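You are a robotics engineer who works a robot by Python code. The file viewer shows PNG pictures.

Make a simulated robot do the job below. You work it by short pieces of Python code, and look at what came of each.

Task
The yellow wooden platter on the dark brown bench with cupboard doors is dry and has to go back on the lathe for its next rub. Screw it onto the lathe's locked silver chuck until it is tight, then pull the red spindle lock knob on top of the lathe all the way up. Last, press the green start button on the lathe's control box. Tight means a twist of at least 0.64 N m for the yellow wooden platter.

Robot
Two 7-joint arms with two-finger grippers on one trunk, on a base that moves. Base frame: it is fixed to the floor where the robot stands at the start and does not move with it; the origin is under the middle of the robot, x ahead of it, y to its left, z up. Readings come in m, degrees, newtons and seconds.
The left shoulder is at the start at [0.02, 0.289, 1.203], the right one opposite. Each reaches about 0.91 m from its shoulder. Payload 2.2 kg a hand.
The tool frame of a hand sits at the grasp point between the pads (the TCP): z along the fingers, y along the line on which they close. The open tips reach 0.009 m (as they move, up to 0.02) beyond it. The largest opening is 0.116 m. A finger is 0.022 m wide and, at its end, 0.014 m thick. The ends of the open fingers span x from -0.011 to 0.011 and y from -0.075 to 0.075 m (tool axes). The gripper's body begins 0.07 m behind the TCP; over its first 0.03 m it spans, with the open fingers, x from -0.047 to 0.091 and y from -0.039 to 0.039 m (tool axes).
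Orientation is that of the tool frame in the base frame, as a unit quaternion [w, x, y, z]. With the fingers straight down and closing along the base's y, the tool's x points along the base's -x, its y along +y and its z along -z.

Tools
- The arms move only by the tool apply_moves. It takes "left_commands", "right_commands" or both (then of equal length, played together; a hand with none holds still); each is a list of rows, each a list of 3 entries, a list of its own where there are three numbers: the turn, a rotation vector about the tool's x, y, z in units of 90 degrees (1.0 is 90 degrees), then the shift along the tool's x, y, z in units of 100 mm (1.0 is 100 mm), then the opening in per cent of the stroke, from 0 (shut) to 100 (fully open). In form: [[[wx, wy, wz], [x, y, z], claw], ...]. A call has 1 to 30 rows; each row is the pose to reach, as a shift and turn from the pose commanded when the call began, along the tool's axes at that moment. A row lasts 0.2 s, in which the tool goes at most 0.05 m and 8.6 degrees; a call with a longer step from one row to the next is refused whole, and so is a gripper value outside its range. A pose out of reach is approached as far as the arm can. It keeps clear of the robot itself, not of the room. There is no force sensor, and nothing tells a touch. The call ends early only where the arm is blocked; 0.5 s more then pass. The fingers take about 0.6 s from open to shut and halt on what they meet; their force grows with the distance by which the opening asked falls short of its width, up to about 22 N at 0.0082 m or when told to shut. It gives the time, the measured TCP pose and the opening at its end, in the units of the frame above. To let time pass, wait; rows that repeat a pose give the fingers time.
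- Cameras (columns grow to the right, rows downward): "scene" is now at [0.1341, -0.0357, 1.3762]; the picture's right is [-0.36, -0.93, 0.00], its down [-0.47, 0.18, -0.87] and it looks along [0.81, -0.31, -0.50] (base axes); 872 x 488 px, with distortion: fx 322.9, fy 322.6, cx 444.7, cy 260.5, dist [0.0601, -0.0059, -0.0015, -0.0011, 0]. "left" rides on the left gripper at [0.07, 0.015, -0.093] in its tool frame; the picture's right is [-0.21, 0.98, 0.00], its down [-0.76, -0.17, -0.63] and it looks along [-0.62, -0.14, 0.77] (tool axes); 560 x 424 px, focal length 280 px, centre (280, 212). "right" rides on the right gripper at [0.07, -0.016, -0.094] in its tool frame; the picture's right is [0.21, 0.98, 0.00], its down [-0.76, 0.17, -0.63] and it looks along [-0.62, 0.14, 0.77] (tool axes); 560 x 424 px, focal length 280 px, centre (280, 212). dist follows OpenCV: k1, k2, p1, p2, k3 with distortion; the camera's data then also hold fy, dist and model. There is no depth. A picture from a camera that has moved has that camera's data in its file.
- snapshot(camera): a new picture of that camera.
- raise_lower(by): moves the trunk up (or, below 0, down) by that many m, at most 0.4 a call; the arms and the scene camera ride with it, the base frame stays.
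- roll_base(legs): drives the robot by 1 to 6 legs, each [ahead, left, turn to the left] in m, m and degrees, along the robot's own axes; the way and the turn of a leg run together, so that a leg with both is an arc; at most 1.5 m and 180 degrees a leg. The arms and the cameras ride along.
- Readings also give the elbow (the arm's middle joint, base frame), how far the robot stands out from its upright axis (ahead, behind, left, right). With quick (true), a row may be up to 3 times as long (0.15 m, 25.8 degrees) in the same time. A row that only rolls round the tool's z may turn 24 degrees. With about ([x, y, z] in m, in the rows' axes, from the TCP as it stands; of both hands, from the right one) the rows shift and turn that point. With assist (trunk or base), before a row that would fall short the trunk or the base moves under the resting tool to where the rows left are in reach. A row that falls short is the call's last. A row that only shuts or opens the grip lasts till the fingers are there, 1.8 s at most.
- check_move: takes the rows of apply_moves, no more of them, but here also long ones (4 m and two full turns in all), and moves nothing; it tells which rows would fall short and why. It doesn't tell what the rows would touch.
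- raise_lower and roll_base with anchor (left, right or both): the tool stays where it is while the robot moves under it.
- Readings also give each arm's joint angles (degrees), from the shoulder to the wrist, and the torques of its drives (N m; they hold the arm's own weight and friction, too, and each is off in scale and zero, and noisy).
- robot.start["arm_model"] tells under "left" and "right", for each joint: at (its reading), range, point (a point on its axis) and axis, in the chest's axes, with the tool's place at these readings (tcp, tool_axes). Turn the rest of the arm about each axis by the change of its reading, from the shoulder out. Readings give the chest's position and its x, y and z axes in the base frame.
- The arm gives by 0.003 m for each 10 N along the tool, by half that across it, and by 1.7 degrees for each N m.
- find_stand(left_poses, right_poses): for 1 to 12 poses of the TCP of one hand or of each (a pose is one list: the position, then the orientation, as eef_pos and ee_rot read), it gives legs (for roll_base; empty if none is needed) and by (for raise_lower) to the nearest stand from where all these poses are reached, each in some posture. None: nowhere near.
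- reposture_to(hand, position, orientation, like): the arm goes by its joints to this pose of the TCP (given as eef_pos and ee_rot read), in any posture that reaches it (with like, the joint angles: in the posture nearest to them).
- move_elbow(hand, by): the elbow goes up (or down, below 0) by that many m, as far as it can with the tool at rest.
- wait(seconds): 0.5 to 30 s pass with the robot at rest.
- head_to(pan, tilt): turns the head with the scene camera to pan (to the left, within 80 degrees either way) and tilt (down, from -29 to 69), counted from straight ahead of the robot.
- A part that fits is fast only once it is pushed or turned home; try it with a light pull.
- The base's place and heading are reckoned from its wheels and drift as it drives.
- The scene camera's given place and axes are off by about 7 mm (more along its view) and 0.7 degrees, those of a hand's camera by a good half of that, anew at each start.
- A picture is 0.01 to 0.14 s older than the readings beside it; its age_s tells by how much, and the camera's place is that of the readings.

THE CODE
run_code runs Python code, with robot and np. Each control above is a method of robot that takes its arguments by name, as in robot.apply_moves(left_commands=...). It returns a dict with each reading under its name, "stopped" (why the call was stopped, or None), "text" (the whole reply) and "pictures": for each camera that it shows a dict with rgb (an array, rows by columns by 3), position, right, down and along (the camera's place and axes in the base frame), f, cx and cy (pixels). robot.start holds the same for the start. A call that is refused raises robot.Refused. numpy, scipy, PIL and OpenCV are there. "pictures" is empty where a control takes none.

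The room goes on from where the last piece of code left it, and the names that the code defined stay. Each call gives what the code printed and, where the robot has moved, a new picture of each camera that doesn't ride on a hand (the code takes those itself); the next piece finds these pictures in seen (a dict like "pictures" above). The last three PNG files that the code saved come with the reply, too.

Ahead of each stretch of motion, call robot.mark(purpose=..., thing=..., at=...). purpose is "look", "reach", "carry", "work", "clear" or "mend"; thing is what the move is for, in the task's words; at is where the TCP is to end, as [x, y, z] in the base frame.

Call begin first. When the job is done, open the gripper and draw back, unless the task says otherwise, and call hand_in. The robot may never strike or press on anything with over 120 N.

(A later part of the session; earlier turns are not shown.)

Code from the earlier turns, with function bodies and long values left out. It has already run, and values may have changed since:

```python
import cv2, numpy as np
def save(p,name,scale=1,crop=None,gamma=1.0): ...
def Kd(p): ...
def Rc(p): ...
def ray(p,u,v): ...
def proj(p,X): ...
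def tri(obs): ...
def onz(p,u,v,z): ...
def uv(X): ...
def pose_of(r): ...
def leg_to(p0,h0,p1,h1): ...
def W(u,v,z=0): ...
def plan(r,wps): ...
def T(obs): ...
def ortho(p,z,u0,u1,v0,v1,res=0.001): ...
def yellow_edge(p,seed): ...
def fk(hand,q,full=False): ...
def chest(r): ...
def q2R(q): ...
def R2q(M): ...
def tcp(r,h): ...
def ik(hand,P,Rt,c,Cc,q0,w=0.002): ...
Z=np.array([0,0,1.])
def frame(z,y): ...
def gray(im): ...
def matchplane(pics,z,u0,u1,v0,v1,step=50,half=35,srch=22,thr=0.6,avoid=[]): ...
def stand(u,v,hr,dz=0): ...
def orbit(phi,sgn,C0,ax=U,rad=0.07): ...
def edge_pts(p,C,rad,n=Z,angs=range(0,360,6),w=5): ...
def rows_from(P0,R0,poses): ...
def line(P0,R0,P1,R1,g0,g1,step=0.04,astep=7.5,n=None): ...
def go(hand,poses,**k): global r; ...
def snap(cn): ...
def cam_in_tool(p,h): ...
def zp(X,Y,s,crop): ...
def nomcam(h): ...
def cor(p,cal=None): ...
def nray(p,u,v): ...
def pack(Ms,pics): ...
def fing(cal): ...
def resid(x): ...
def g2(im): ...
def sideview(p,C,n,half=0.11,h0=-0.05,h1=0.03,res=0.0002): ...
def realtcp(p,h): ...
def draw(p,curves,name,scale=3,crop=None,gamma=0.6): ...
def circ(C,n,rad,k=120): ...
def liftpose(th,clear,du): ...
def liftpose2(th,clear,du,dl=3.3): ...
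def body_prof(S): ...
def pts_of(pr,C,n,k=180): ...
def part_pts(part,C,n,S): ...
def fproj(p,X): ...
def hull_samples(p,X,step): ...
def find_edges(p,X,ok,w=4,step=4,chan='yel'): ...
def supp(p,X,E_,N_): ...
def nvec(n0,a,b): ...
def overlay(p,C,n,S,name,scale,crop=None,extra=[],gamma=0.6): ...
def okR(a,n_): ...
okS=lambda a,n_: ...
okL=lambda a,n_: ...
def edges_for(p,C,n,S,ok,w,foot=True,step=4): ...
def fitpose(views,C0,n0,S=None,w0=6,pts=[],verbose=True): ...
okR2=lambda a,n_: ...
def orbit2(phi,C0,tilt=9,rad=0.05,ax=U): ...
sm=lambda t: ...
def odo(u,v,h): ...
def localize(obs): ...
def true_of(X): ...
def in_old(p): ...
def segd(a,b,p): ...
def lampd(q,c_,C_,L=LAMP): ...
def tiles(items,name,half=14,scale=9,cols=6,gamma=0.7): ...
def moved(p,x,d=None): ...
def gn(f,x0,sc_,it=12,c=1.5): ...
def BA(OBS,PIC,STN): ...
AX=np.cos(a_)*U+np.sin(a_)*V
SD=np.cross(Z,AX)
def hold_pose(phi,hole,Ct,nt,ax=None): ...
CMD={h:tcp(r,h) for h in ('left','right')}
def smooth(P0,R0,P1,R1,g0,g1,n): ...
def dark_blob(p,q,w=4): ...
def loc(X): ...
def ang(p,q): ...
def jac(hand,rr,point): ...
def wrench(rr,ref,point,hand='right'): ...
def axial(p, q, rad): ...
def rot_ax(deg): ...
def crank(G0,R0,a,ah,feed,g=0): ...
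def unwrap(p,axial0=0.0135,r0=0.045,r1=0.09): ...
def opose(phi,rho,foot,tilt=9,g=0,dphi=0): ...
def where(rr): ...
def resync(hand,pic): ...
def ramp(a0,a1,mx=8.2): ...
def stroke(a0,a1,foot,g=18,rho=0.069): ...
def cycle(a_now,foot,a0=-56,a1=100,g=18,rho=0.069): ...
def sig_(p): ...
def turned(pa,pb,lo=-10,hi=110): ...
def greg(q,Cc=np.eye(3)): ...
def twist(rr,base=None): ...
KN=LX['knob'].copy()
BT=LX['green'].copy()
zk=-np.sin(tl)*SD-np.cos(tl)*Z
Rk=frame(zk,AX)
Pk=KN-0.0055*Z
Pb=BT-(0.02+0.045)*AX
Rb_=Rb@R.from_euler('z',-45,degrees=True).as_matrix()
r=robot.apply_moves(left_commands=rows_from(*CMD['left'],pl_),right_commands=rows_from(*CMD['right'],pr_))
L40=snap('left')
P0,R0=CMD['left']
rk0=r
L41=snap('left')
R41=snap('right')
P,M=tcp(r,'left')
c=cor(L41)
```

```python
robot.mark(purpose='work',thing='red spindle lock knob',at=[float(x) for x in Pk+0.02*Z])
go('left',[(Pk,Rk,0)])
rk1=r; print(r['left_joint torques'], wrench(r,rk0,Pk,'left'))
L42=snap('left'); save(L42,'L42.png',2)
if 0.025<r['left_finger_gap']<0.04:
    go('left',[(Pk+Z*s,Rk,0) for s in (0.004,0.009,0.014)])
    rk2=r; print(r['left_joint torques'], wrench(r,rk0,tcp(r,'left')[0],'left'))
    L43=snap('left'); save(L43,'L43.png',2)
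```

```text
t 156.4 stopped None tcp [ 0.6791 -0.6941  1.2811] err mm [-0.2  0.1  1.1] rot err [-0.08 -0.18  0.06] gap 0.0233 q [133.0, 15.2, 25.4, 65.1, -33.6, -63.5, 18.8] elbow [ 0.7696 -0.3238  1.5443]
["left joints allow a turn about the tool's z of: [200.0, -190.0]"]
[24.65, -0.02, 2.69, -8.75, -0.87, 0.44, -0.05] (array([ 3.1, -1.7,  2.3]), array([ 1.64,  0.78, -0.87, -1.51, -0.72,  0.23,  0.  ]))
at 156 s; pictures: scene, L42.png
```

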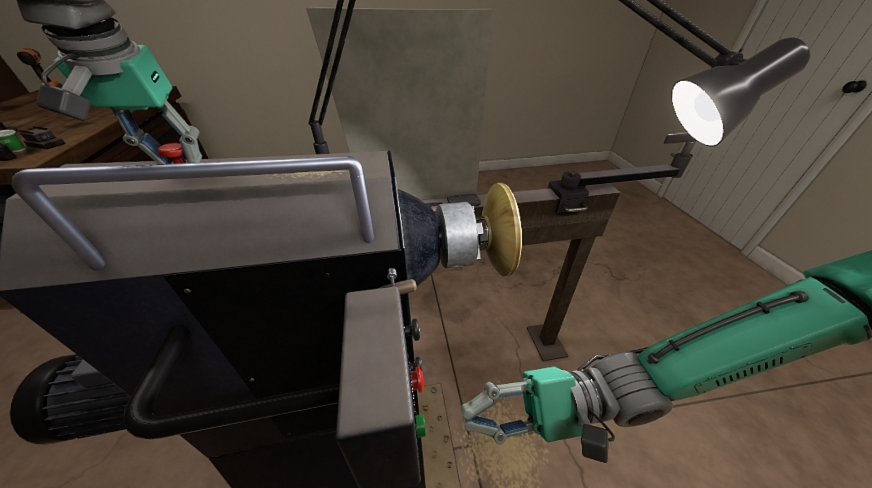

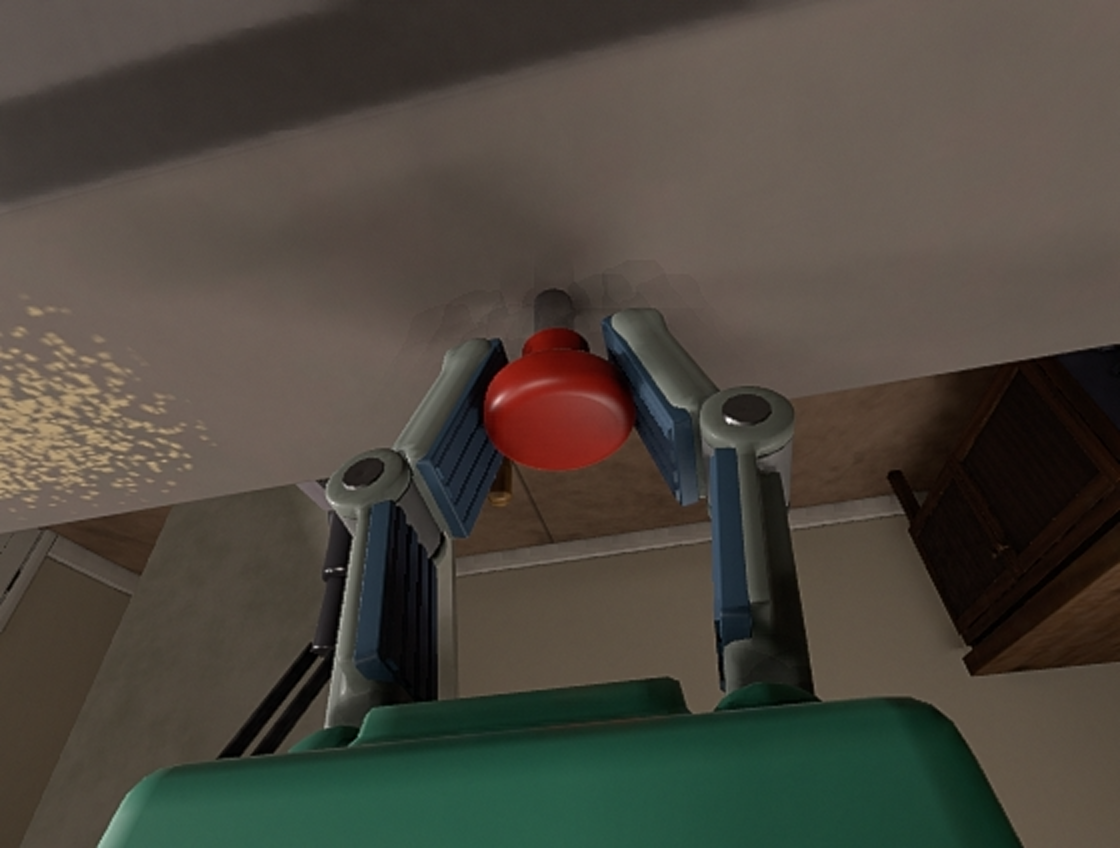

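```python
go('left',[(Pk+Z*s,Rk,0) for s in (0.005,0.011,0.017)])
rk2=r; print(r['left_joint torques'], wrench(r,rk0,tcp(r,'left')[0],'left'))
L43=snap('left'); save(L43,'L43.png',2)
R43=snap('right'); save(R43,'R43.png',5,crop=(420,100,560,230),gamma=0.7)
```

```text
t 157.2 stopped None tcp [ 0.6787 -0.6941  1.2954] err mm [-0.6  0.1 -1.6] rot err [-0.13 -0.02  0.17] gap 0.0233 q [133.5, 15.0, 25.6, 63.4, -32.9, -65.7, 17.9] elbow [ 0.7708 -0.3225  1.5462]
["left joints allow a turn about the tool's z of: [200.0, -190.0]"]
[26.47, 0.75, 2.5, -10.0, -0.97, 0.35, -0.15] (array([ 3.9, -0.8,  5.5]), array([ 3.46,  1.55, -1.06, -2.76, -0.82,  0.14, -0.1 ]))
at 157 s; pictures: scene, L43.png, R43.png
```

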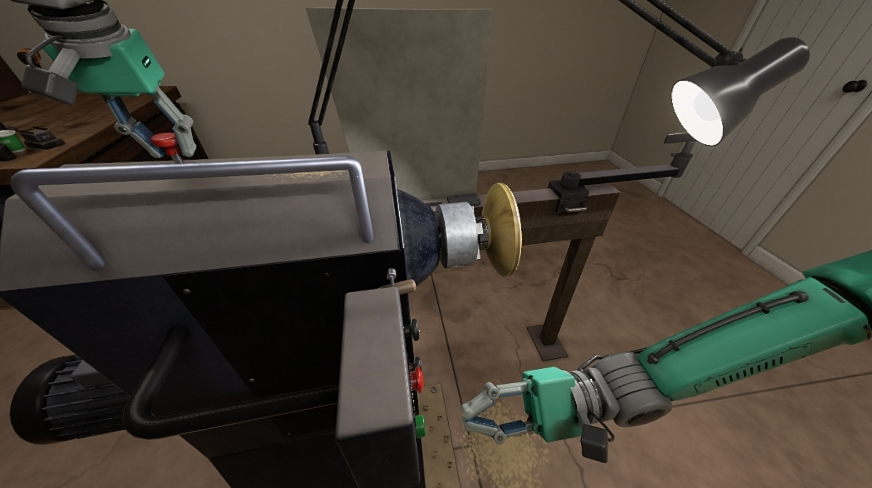

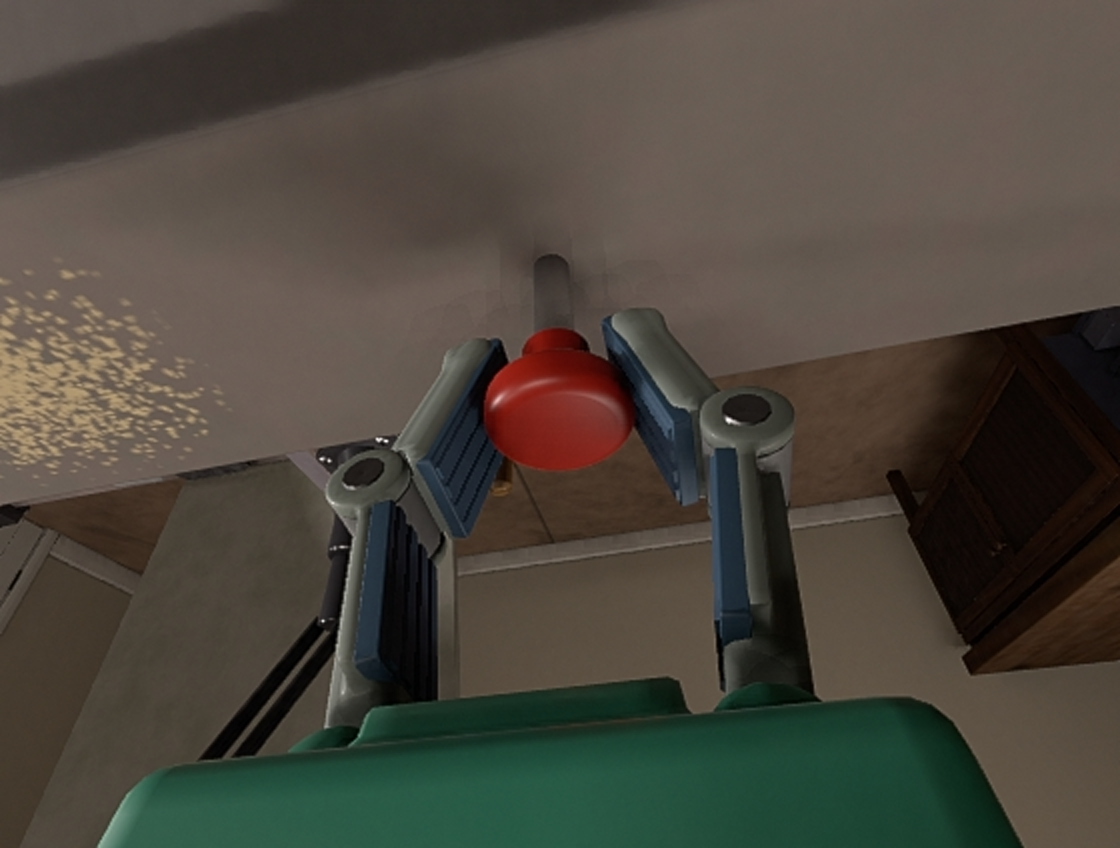

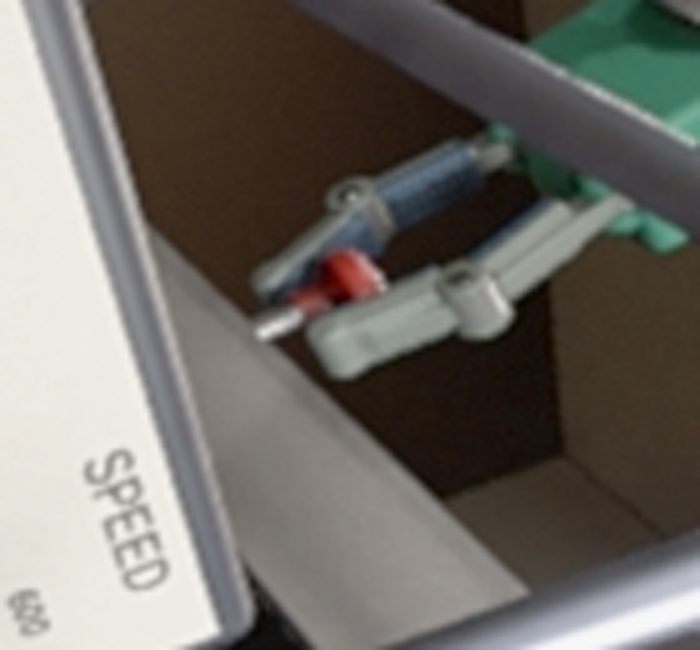

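```python
robot.mark(purpose='work',thing='red spindle lock knob',at=[float(x) for x in Pk+0.026*Z])
go('left',[(Pk+Z*s,Rk,0) for s in (0.0215,0.026)])
rk3=r; print(r['left_joint torques'], wrench(r,rk0,tcp(r,'left')[0],'left'))
L44=snap('left'); save(L44,'L44.png',2)
R44=snap('right'); save(R44,'R44.png',5,crop=(420,100,560,230),gamma=0.7)
```

```text
t 157.9 stopped None tcp [ 0.6787 -0.6941  1.2954] err mm [ -0.6   0.1 -10.6] rot err [0.   0.54 0.15] gap 0.0233 q [133.7, 14.9, 25.5, 63.4, -32.6, -66.2, 17.9] elbow [ 0.7706 -0.3214  1.5493]
["left joints allow a turn about the tool's z of: [200.0, -190.0]"]
[35.73, 1.16, 3.84, -16.21, -1.76, 1.07, -0.22] (array([ 6.7, -2.1, 20.6]), array([12.72,  1.96,  0.28, -8.97, -1.61,  0.86, -0.17]))
at 158 s; pictures: scene, L44.png, R44.png
```

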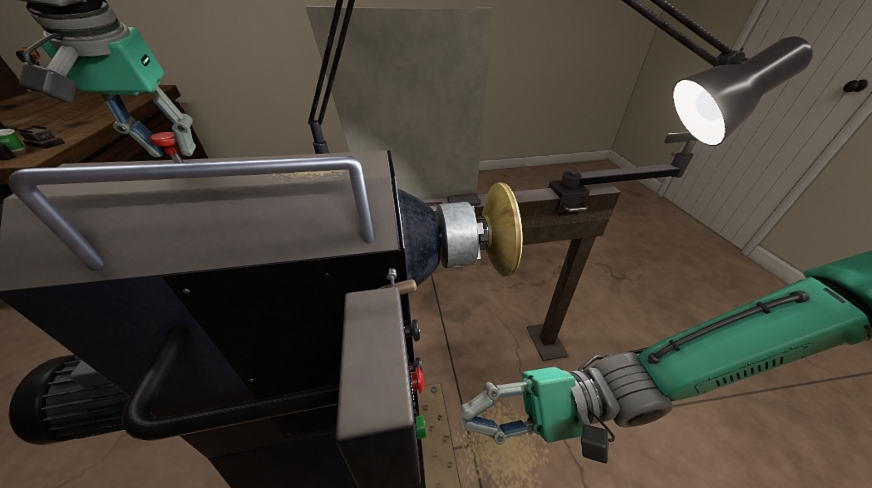

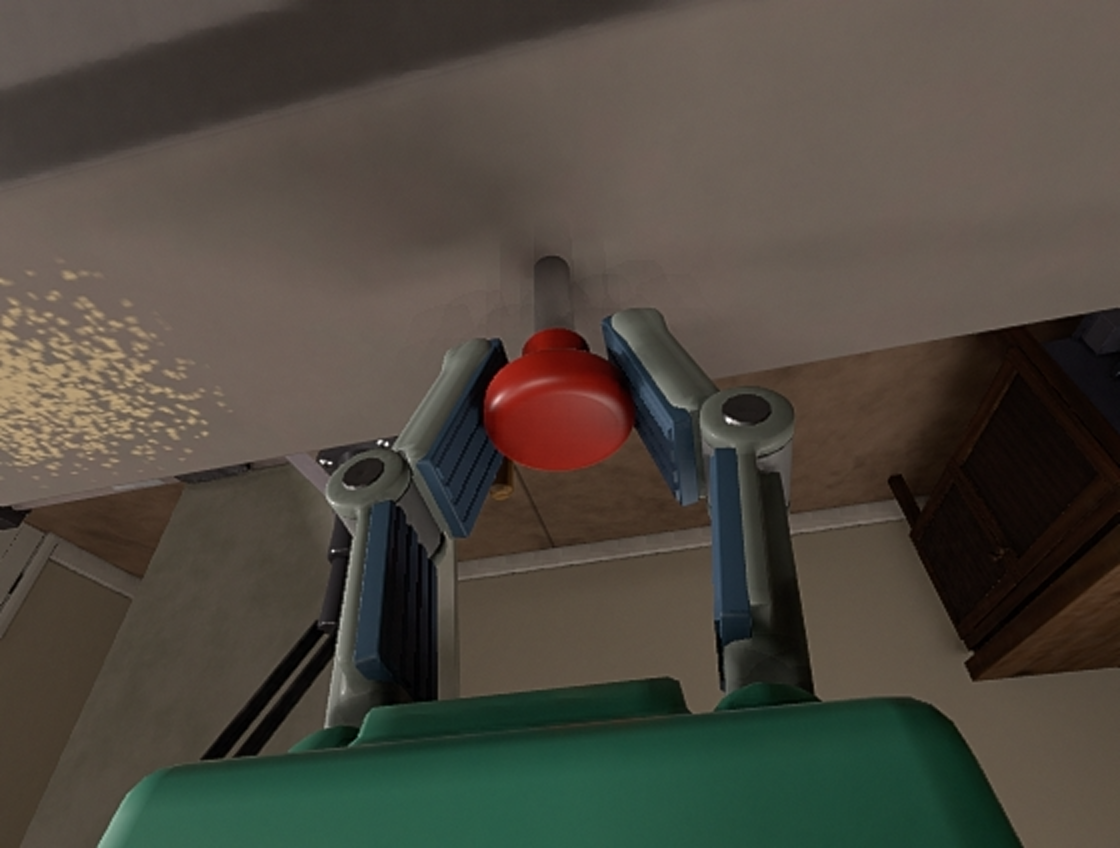

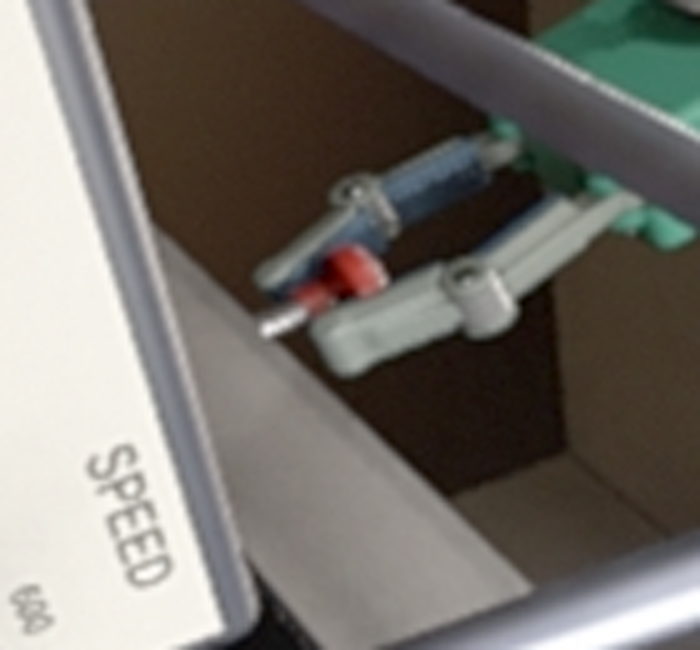

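```python
Pu=Pk+0.018*Z
Pl=Pu-0.10*zk+0.04*SD
poses=[(Pu,Rk,0),(Pu,Rk,60)]
ret=[]
for i in range(1,7):
    t=i/6; t=0.5*t+0.5*sm(t)
    ret.append((Pu-0.10*zk*t+0.04*SD*t*t,Rk,60+40*t))
ck=robot.check_move(left_commands=rows_from(*CMD['left'],poses+ret))
print(ck['text'][:600])
```

```text
every row is in reach
at 158 s; pictures: scene
```

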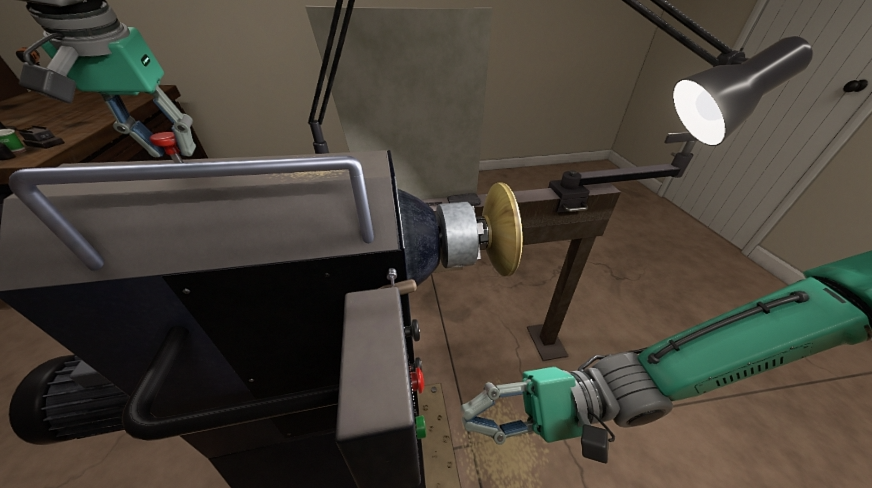

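```python
robot.mark(purpose='clear',thing='red spindle lock knob',at=[float(x) for x in ret[-1][0]])
go('left',poses)
print(r['left_joint torques'])
L45=snap('left')
c=cor(L45)
im=draw(c,[(circ(KN+(0.0143-0.0055)*Z,Z,0.0165,60),(0,255,0)),(circ(KN-0.0055*Z,Z,0.0165,60),(0,255,255))],'o.png',4,crop=(130,100,440,300))
R45=snap('right'); save(R45,'R45.png',5,crop=(420,100,560,230),gamma=0.7)
```

```text
t 159.2 stopped None tcp [ 0.6812 -0.694   1.2982] err mm [1.8 0.1 0.2] rot err [-0.19 -0.13  0.07] gap 0.0674 q [133.6, 14.7, 25.4, 62.9, -32.7, -66.1, 17.7] elbow [ 0.771  -0.3189  1.5491]
["left joints allow a turn about the tool's z of: [200.0, -190.0]"]
[22.69, -1.66, 3.56, -7.39, -0.13, 0.22, -0.07]
at 159 s; pictures: scene, o.png, R45.png
```

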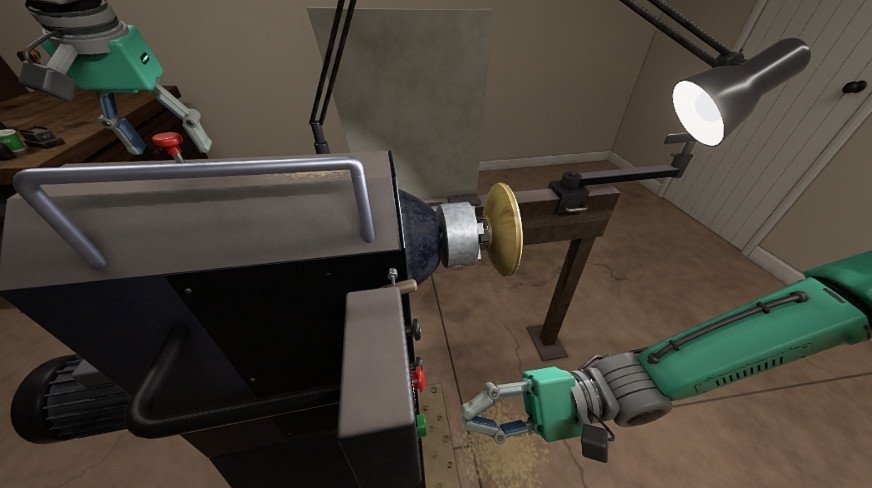

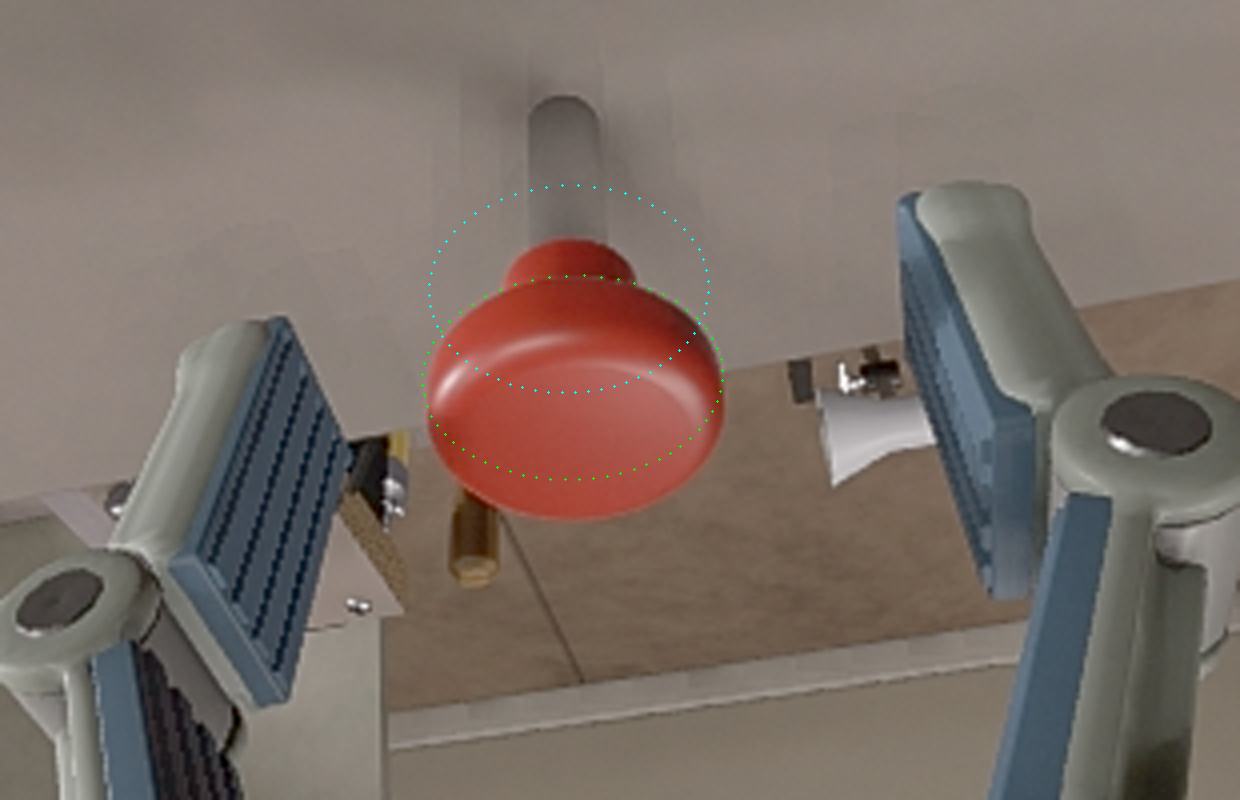

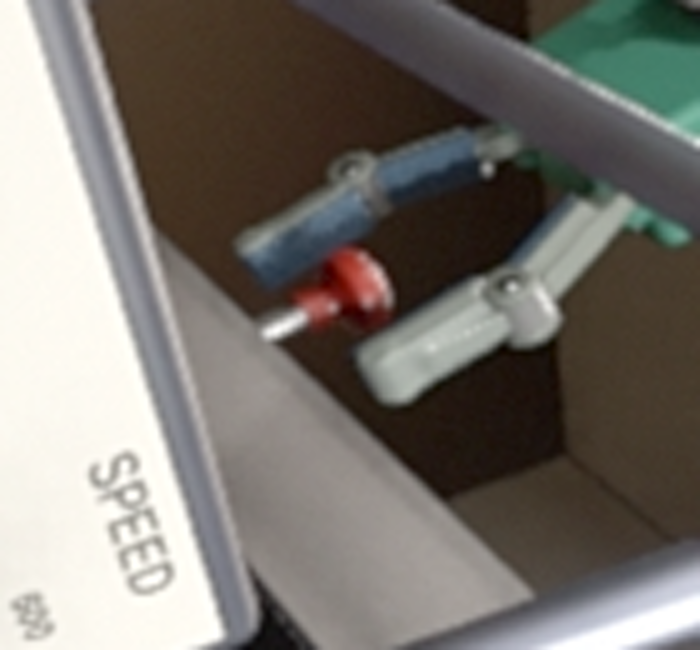

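```python
go('left',ret)
rb0=r
print(r['right_joint torques'], uv(tcp(r,'right')[0]), uv(CMD['right'][0]), uv(Pb))
L46=snap('left'); R46=snap('right')
draw(cor(L46),[(circ(KN+(0.0143-0.0055)*Z,Z,0.0165,40),(0,255,0))],'o.png',3,crop=(130,40,440,300))
draw(cor(R46),[(circ(BT,AX,0.012,40),(255,0,255))],'o2.png',2,gamma=0.8)
```

```text
t 161.0 stopped None tcp [ 0.6832 -0.6341  1.3962] err mm [ 2.6 -0.8  0.4] rot err [ 0.11 -0.02  0.04] gap 0.1144 q [146.6, 17.1, 26.4, 69.8, -31.8, -73.4, 19.6] elbow [ 0.7883 -0.2632  1.6034]
["left joints allow a turn about the tool's z of: [200.0, -190.0]"]
[15.02, -0.87, 6.3, 4.65, 0.05, 1.19, 0.14] [ 0.3126 -0.3193  1.066 ] [ 0.3142 -0.3205  1.0671] [ 0.3142 -0.3205  1.0671]
at 161 s; pictures: scene, o.png, o2.png
```

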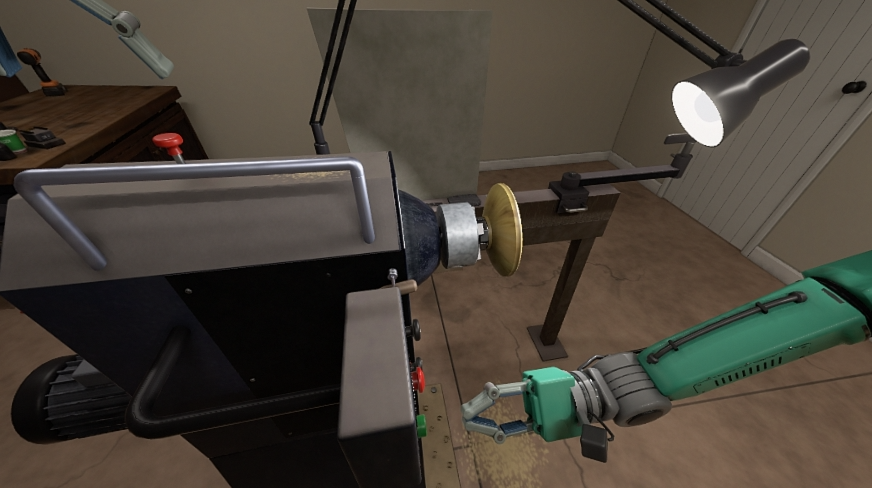

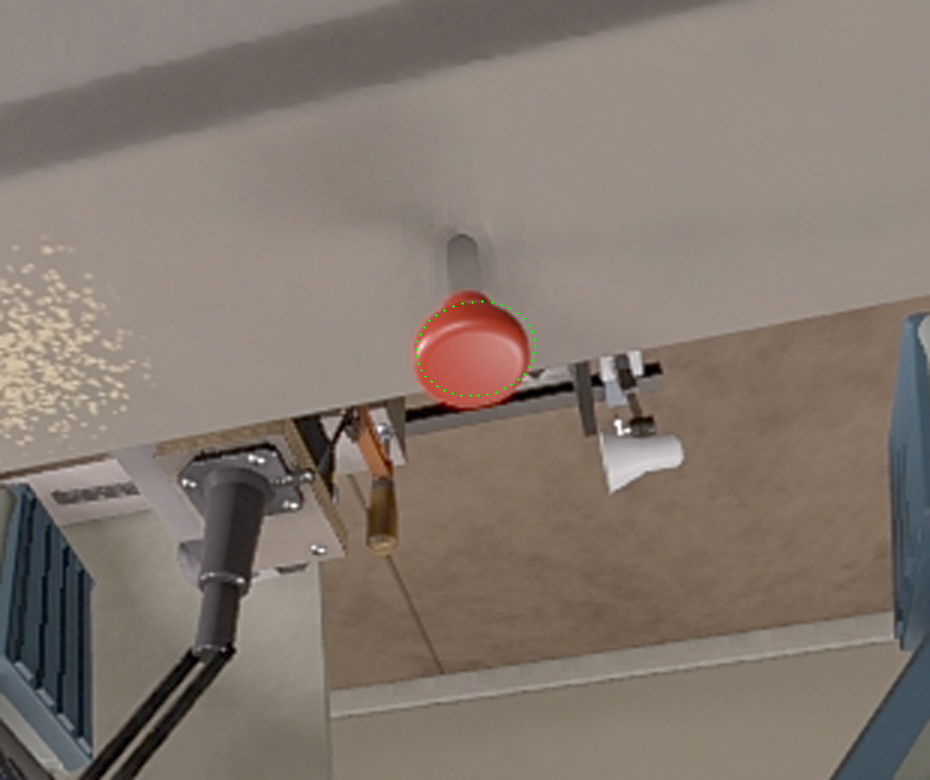

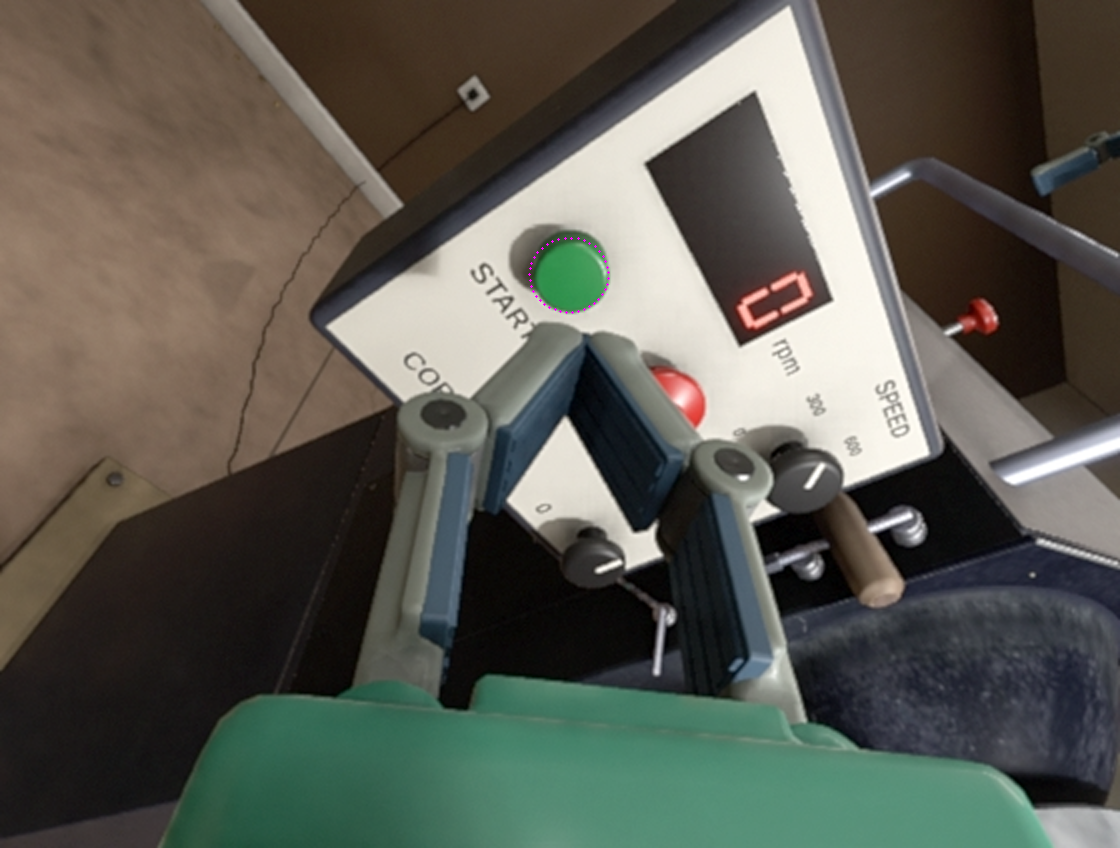

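```python
Pp=BT-0.011*AX
robot.mark(purpose='work',thing='green start button',at=[float(x) for x in Pp])
go('right',[(BT-s*AX,Rb_,0) for s in (0.053,0.038,0.026,0.019,0.014,0.011)])
rb1=r
print(r['right_joint torques'], wrench(r,rb0,tcp(r,'right')[0],'right'))
R47=snap('right'); save(R47,'R47.png',2,gamma=0.8)
S47=snap('scene'); save(S47,'S47.png',5,crop=(380,340,560,470),gamma=0.7)
```

```text
t 162.5 stopped None tcp [ 0.3649 -0.3198  1.0661] err mm [-3.3  1.7 -1. ] rot err [-0.21 -0.07  0.28] gap 0.0 q [83.3, 41.6, 48.7, 122.4, -120.0, 33.8, 132.4] elbow [-0.1119 -0.2854  1.2719]
["right joints allow a turn about the tool's z of: [50.0, -340.0]"]
[15.11, -2.46, 8.66, 5.27, 0.24, 1.3, 0.04] (array([ 8.7, -1.9,  0.5]), array([ 0.09, -1.59,  2.36,  0.62,  0.19,  0.11, -0.1 ]))
at 164 s; pictures: scene, R47.png, S47.png
```

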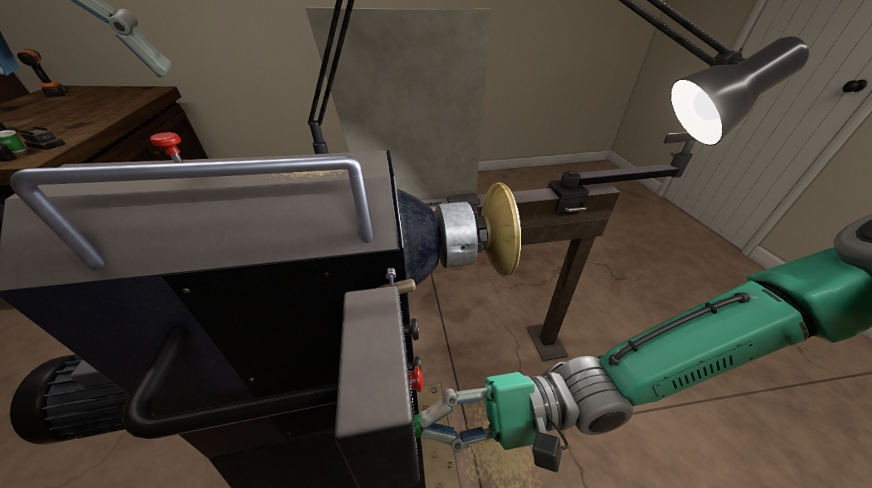

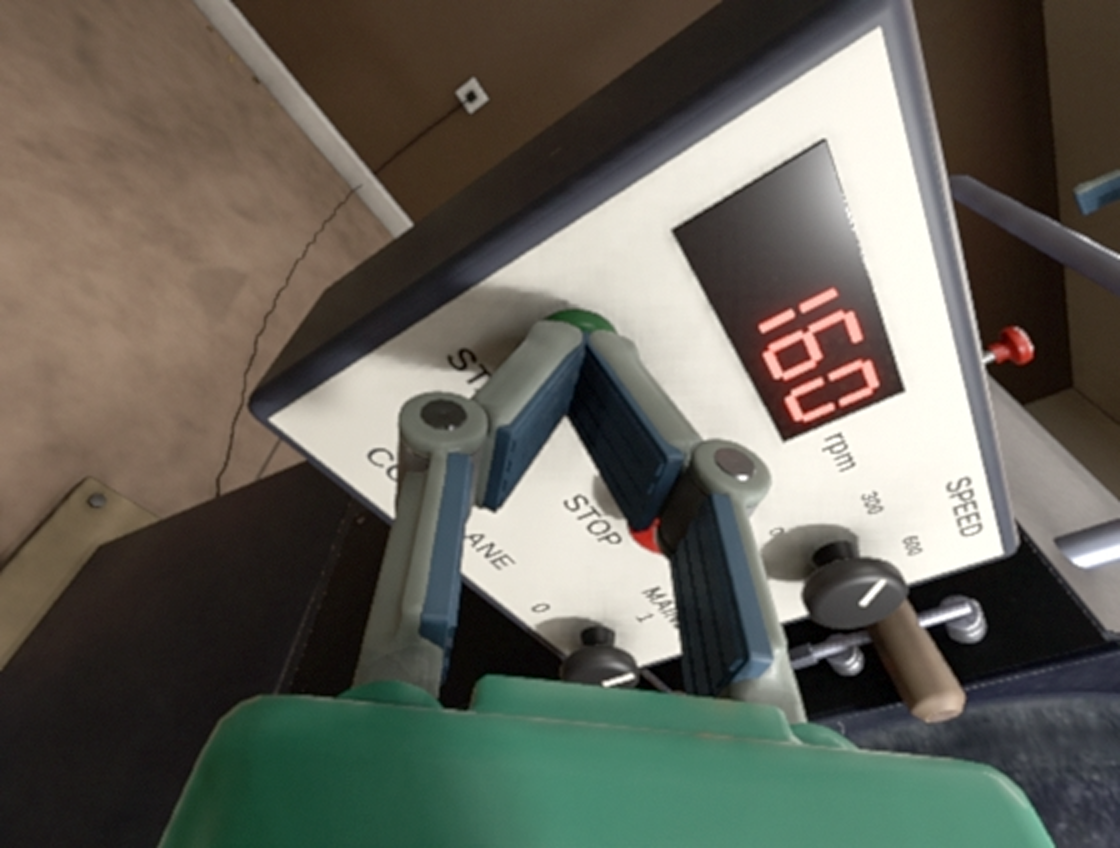

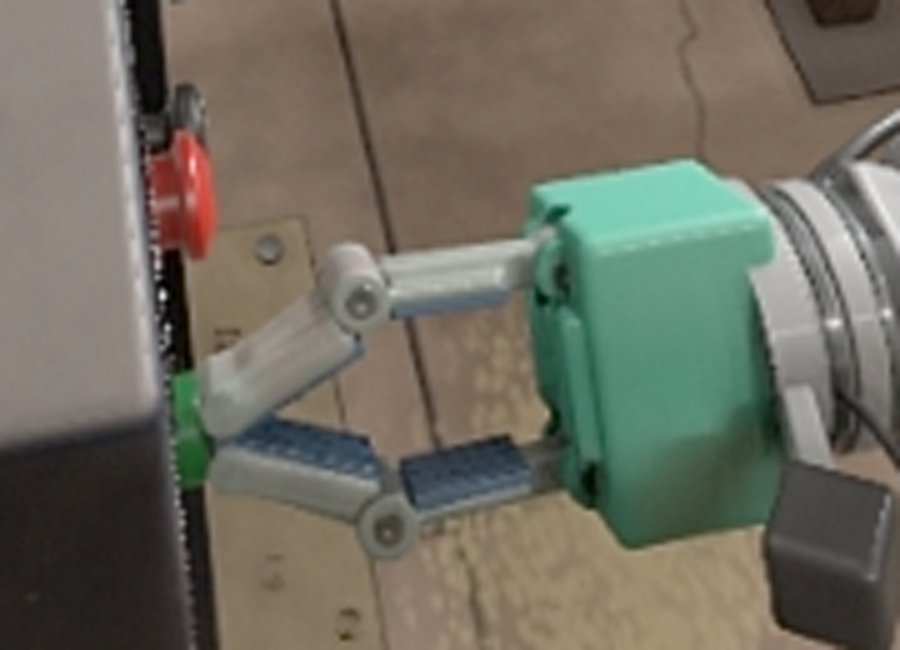

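```python
ss=[0.022,0.042,0.068,0.094,0.113,0.122]; gg=[0,0,30,65,100,100]
back=[(BT-s*AX,Rb_,g) for s,g in zip(ss,gg)]
ck=robot.check_move(right_commands=rows_from(*CMD['right'],back)); print(ck['text'][:400])
if 'every row is in reach' in ck['text']:
    robot.mark(purpose='clear',thing='green start button',at=[float(x) for x in back[-1][0]])
    go('right',back)
    R48=snap('right'); save(R48,'R48.png',2,gamma=0.8)
    S48=snap('scene'); save(S48,'S48.png',6,crop=(400,165,560,295),gamma=0.8)
    L48=snap('left')
    draw(cor(L48),[(circ(KN+(0.0143-0.0055)*Z,Z,0.0165,40),(0,255,0))],'o.png',3,crop=(130,40,440,300))
```

```text
every row is in reach
t 168.3 stopped None tcp [ 0.2569 -0.3185  1.0679] err mm [-0.3  0.8  0.8] rot err [ 0.03 -0.18  0.02] gap 0.1145 q [95.3, 52.6, 32.5, 121.4, -136.4, 46.3, 145.1] elbow [-0.1644 -0.2365  1.3219]
["right joints allow a turn about the tool's z of: [40.0, -340.0]"]
at 170 s; pictures: scene, R48.png, S48.png, o.png
```

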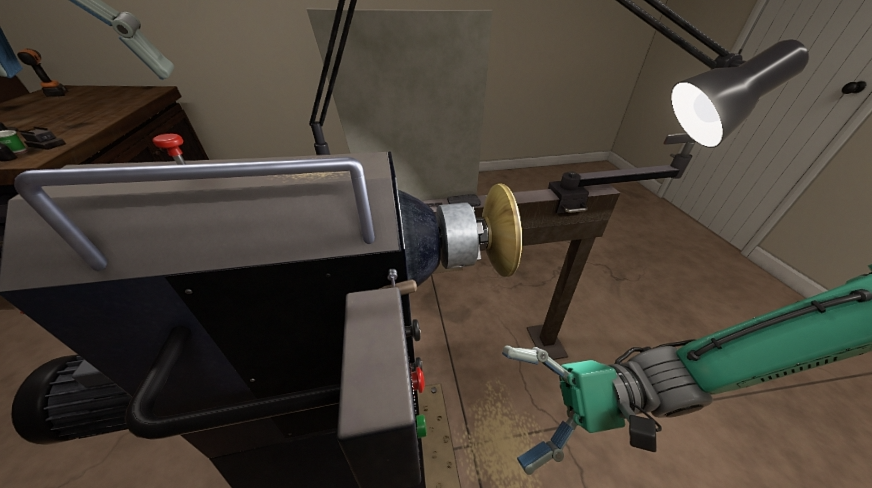

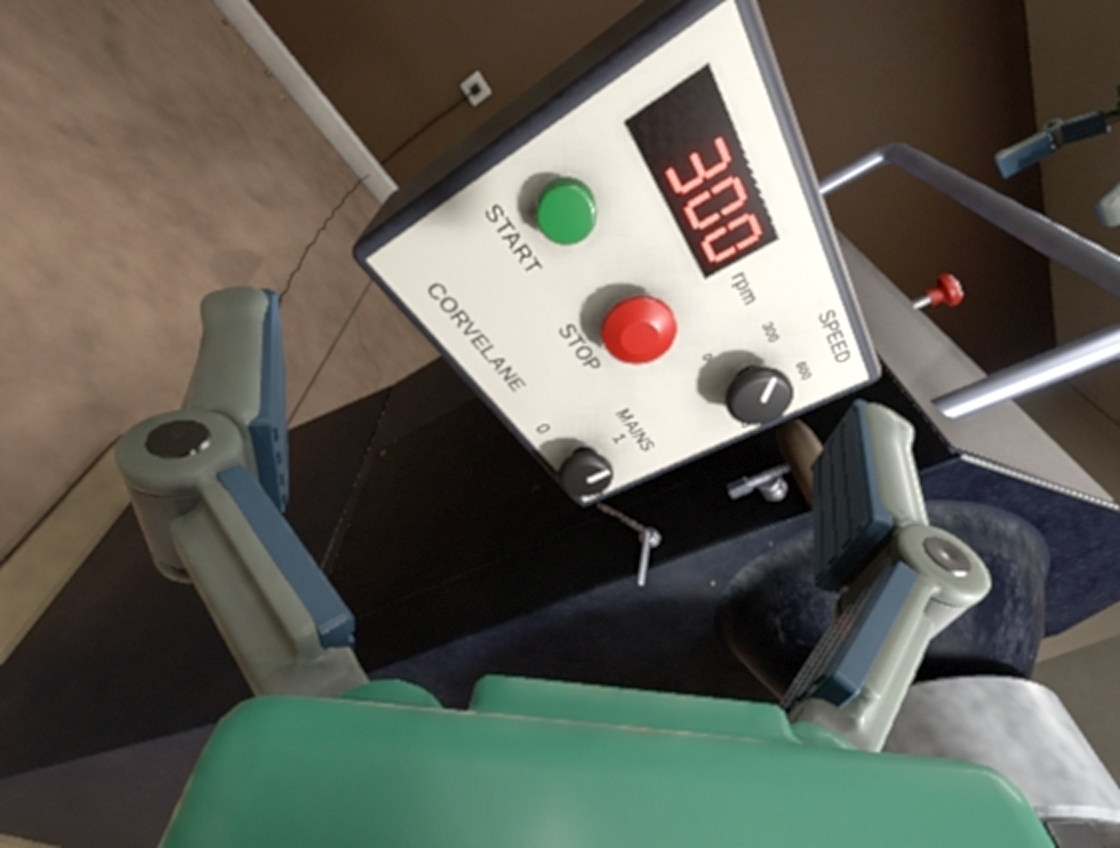

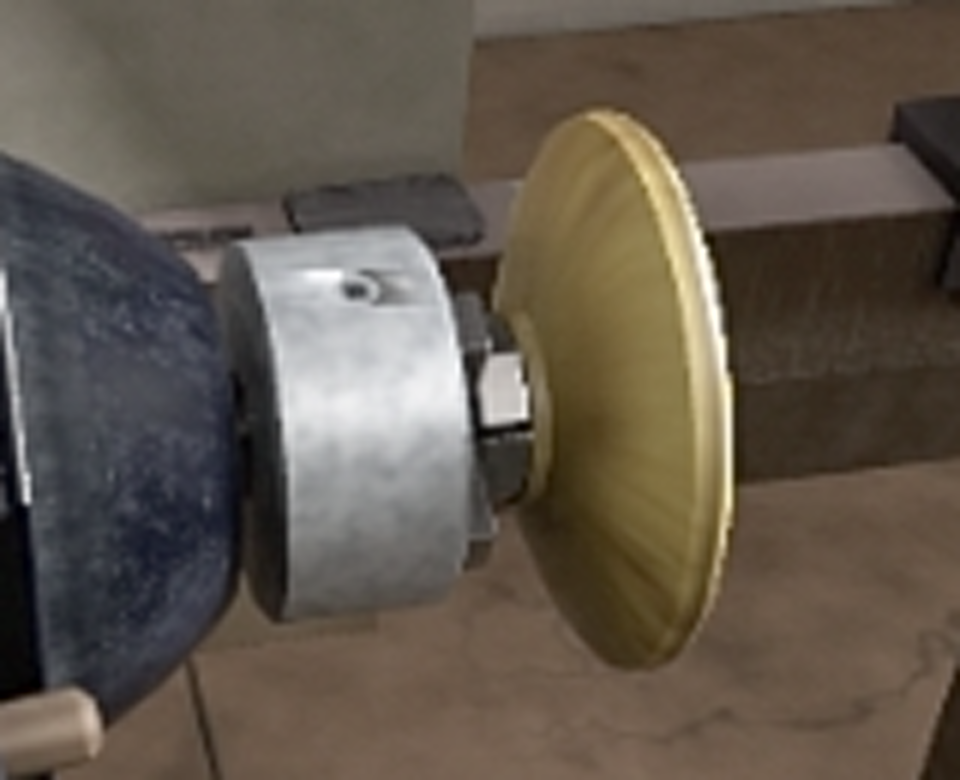

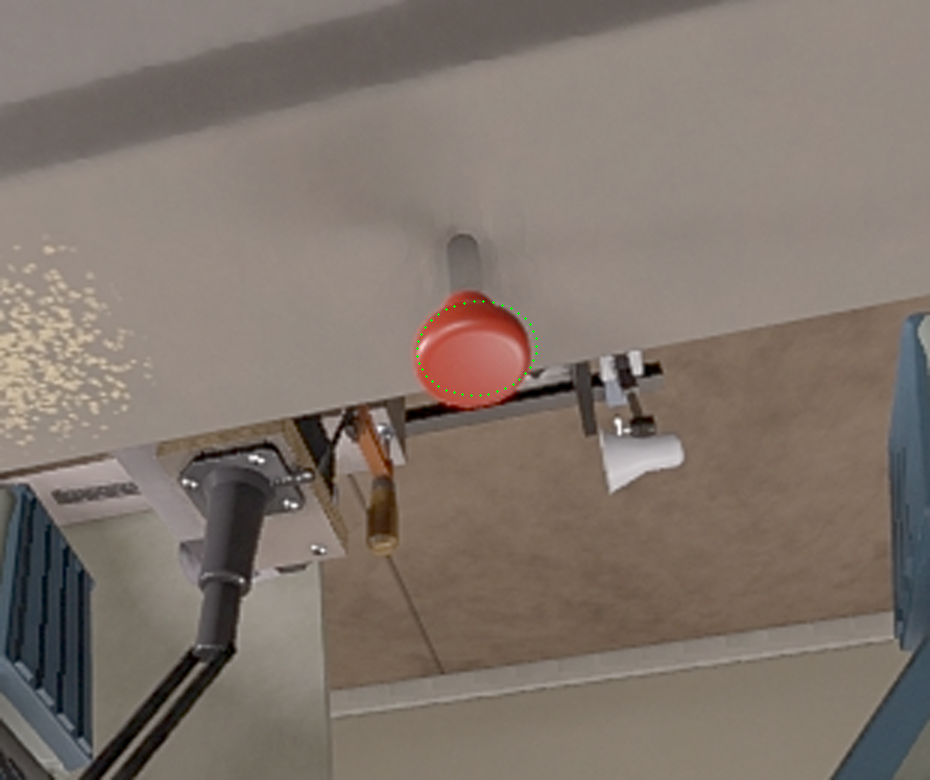

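Request:
hand_in()

```text
Handed in.
```

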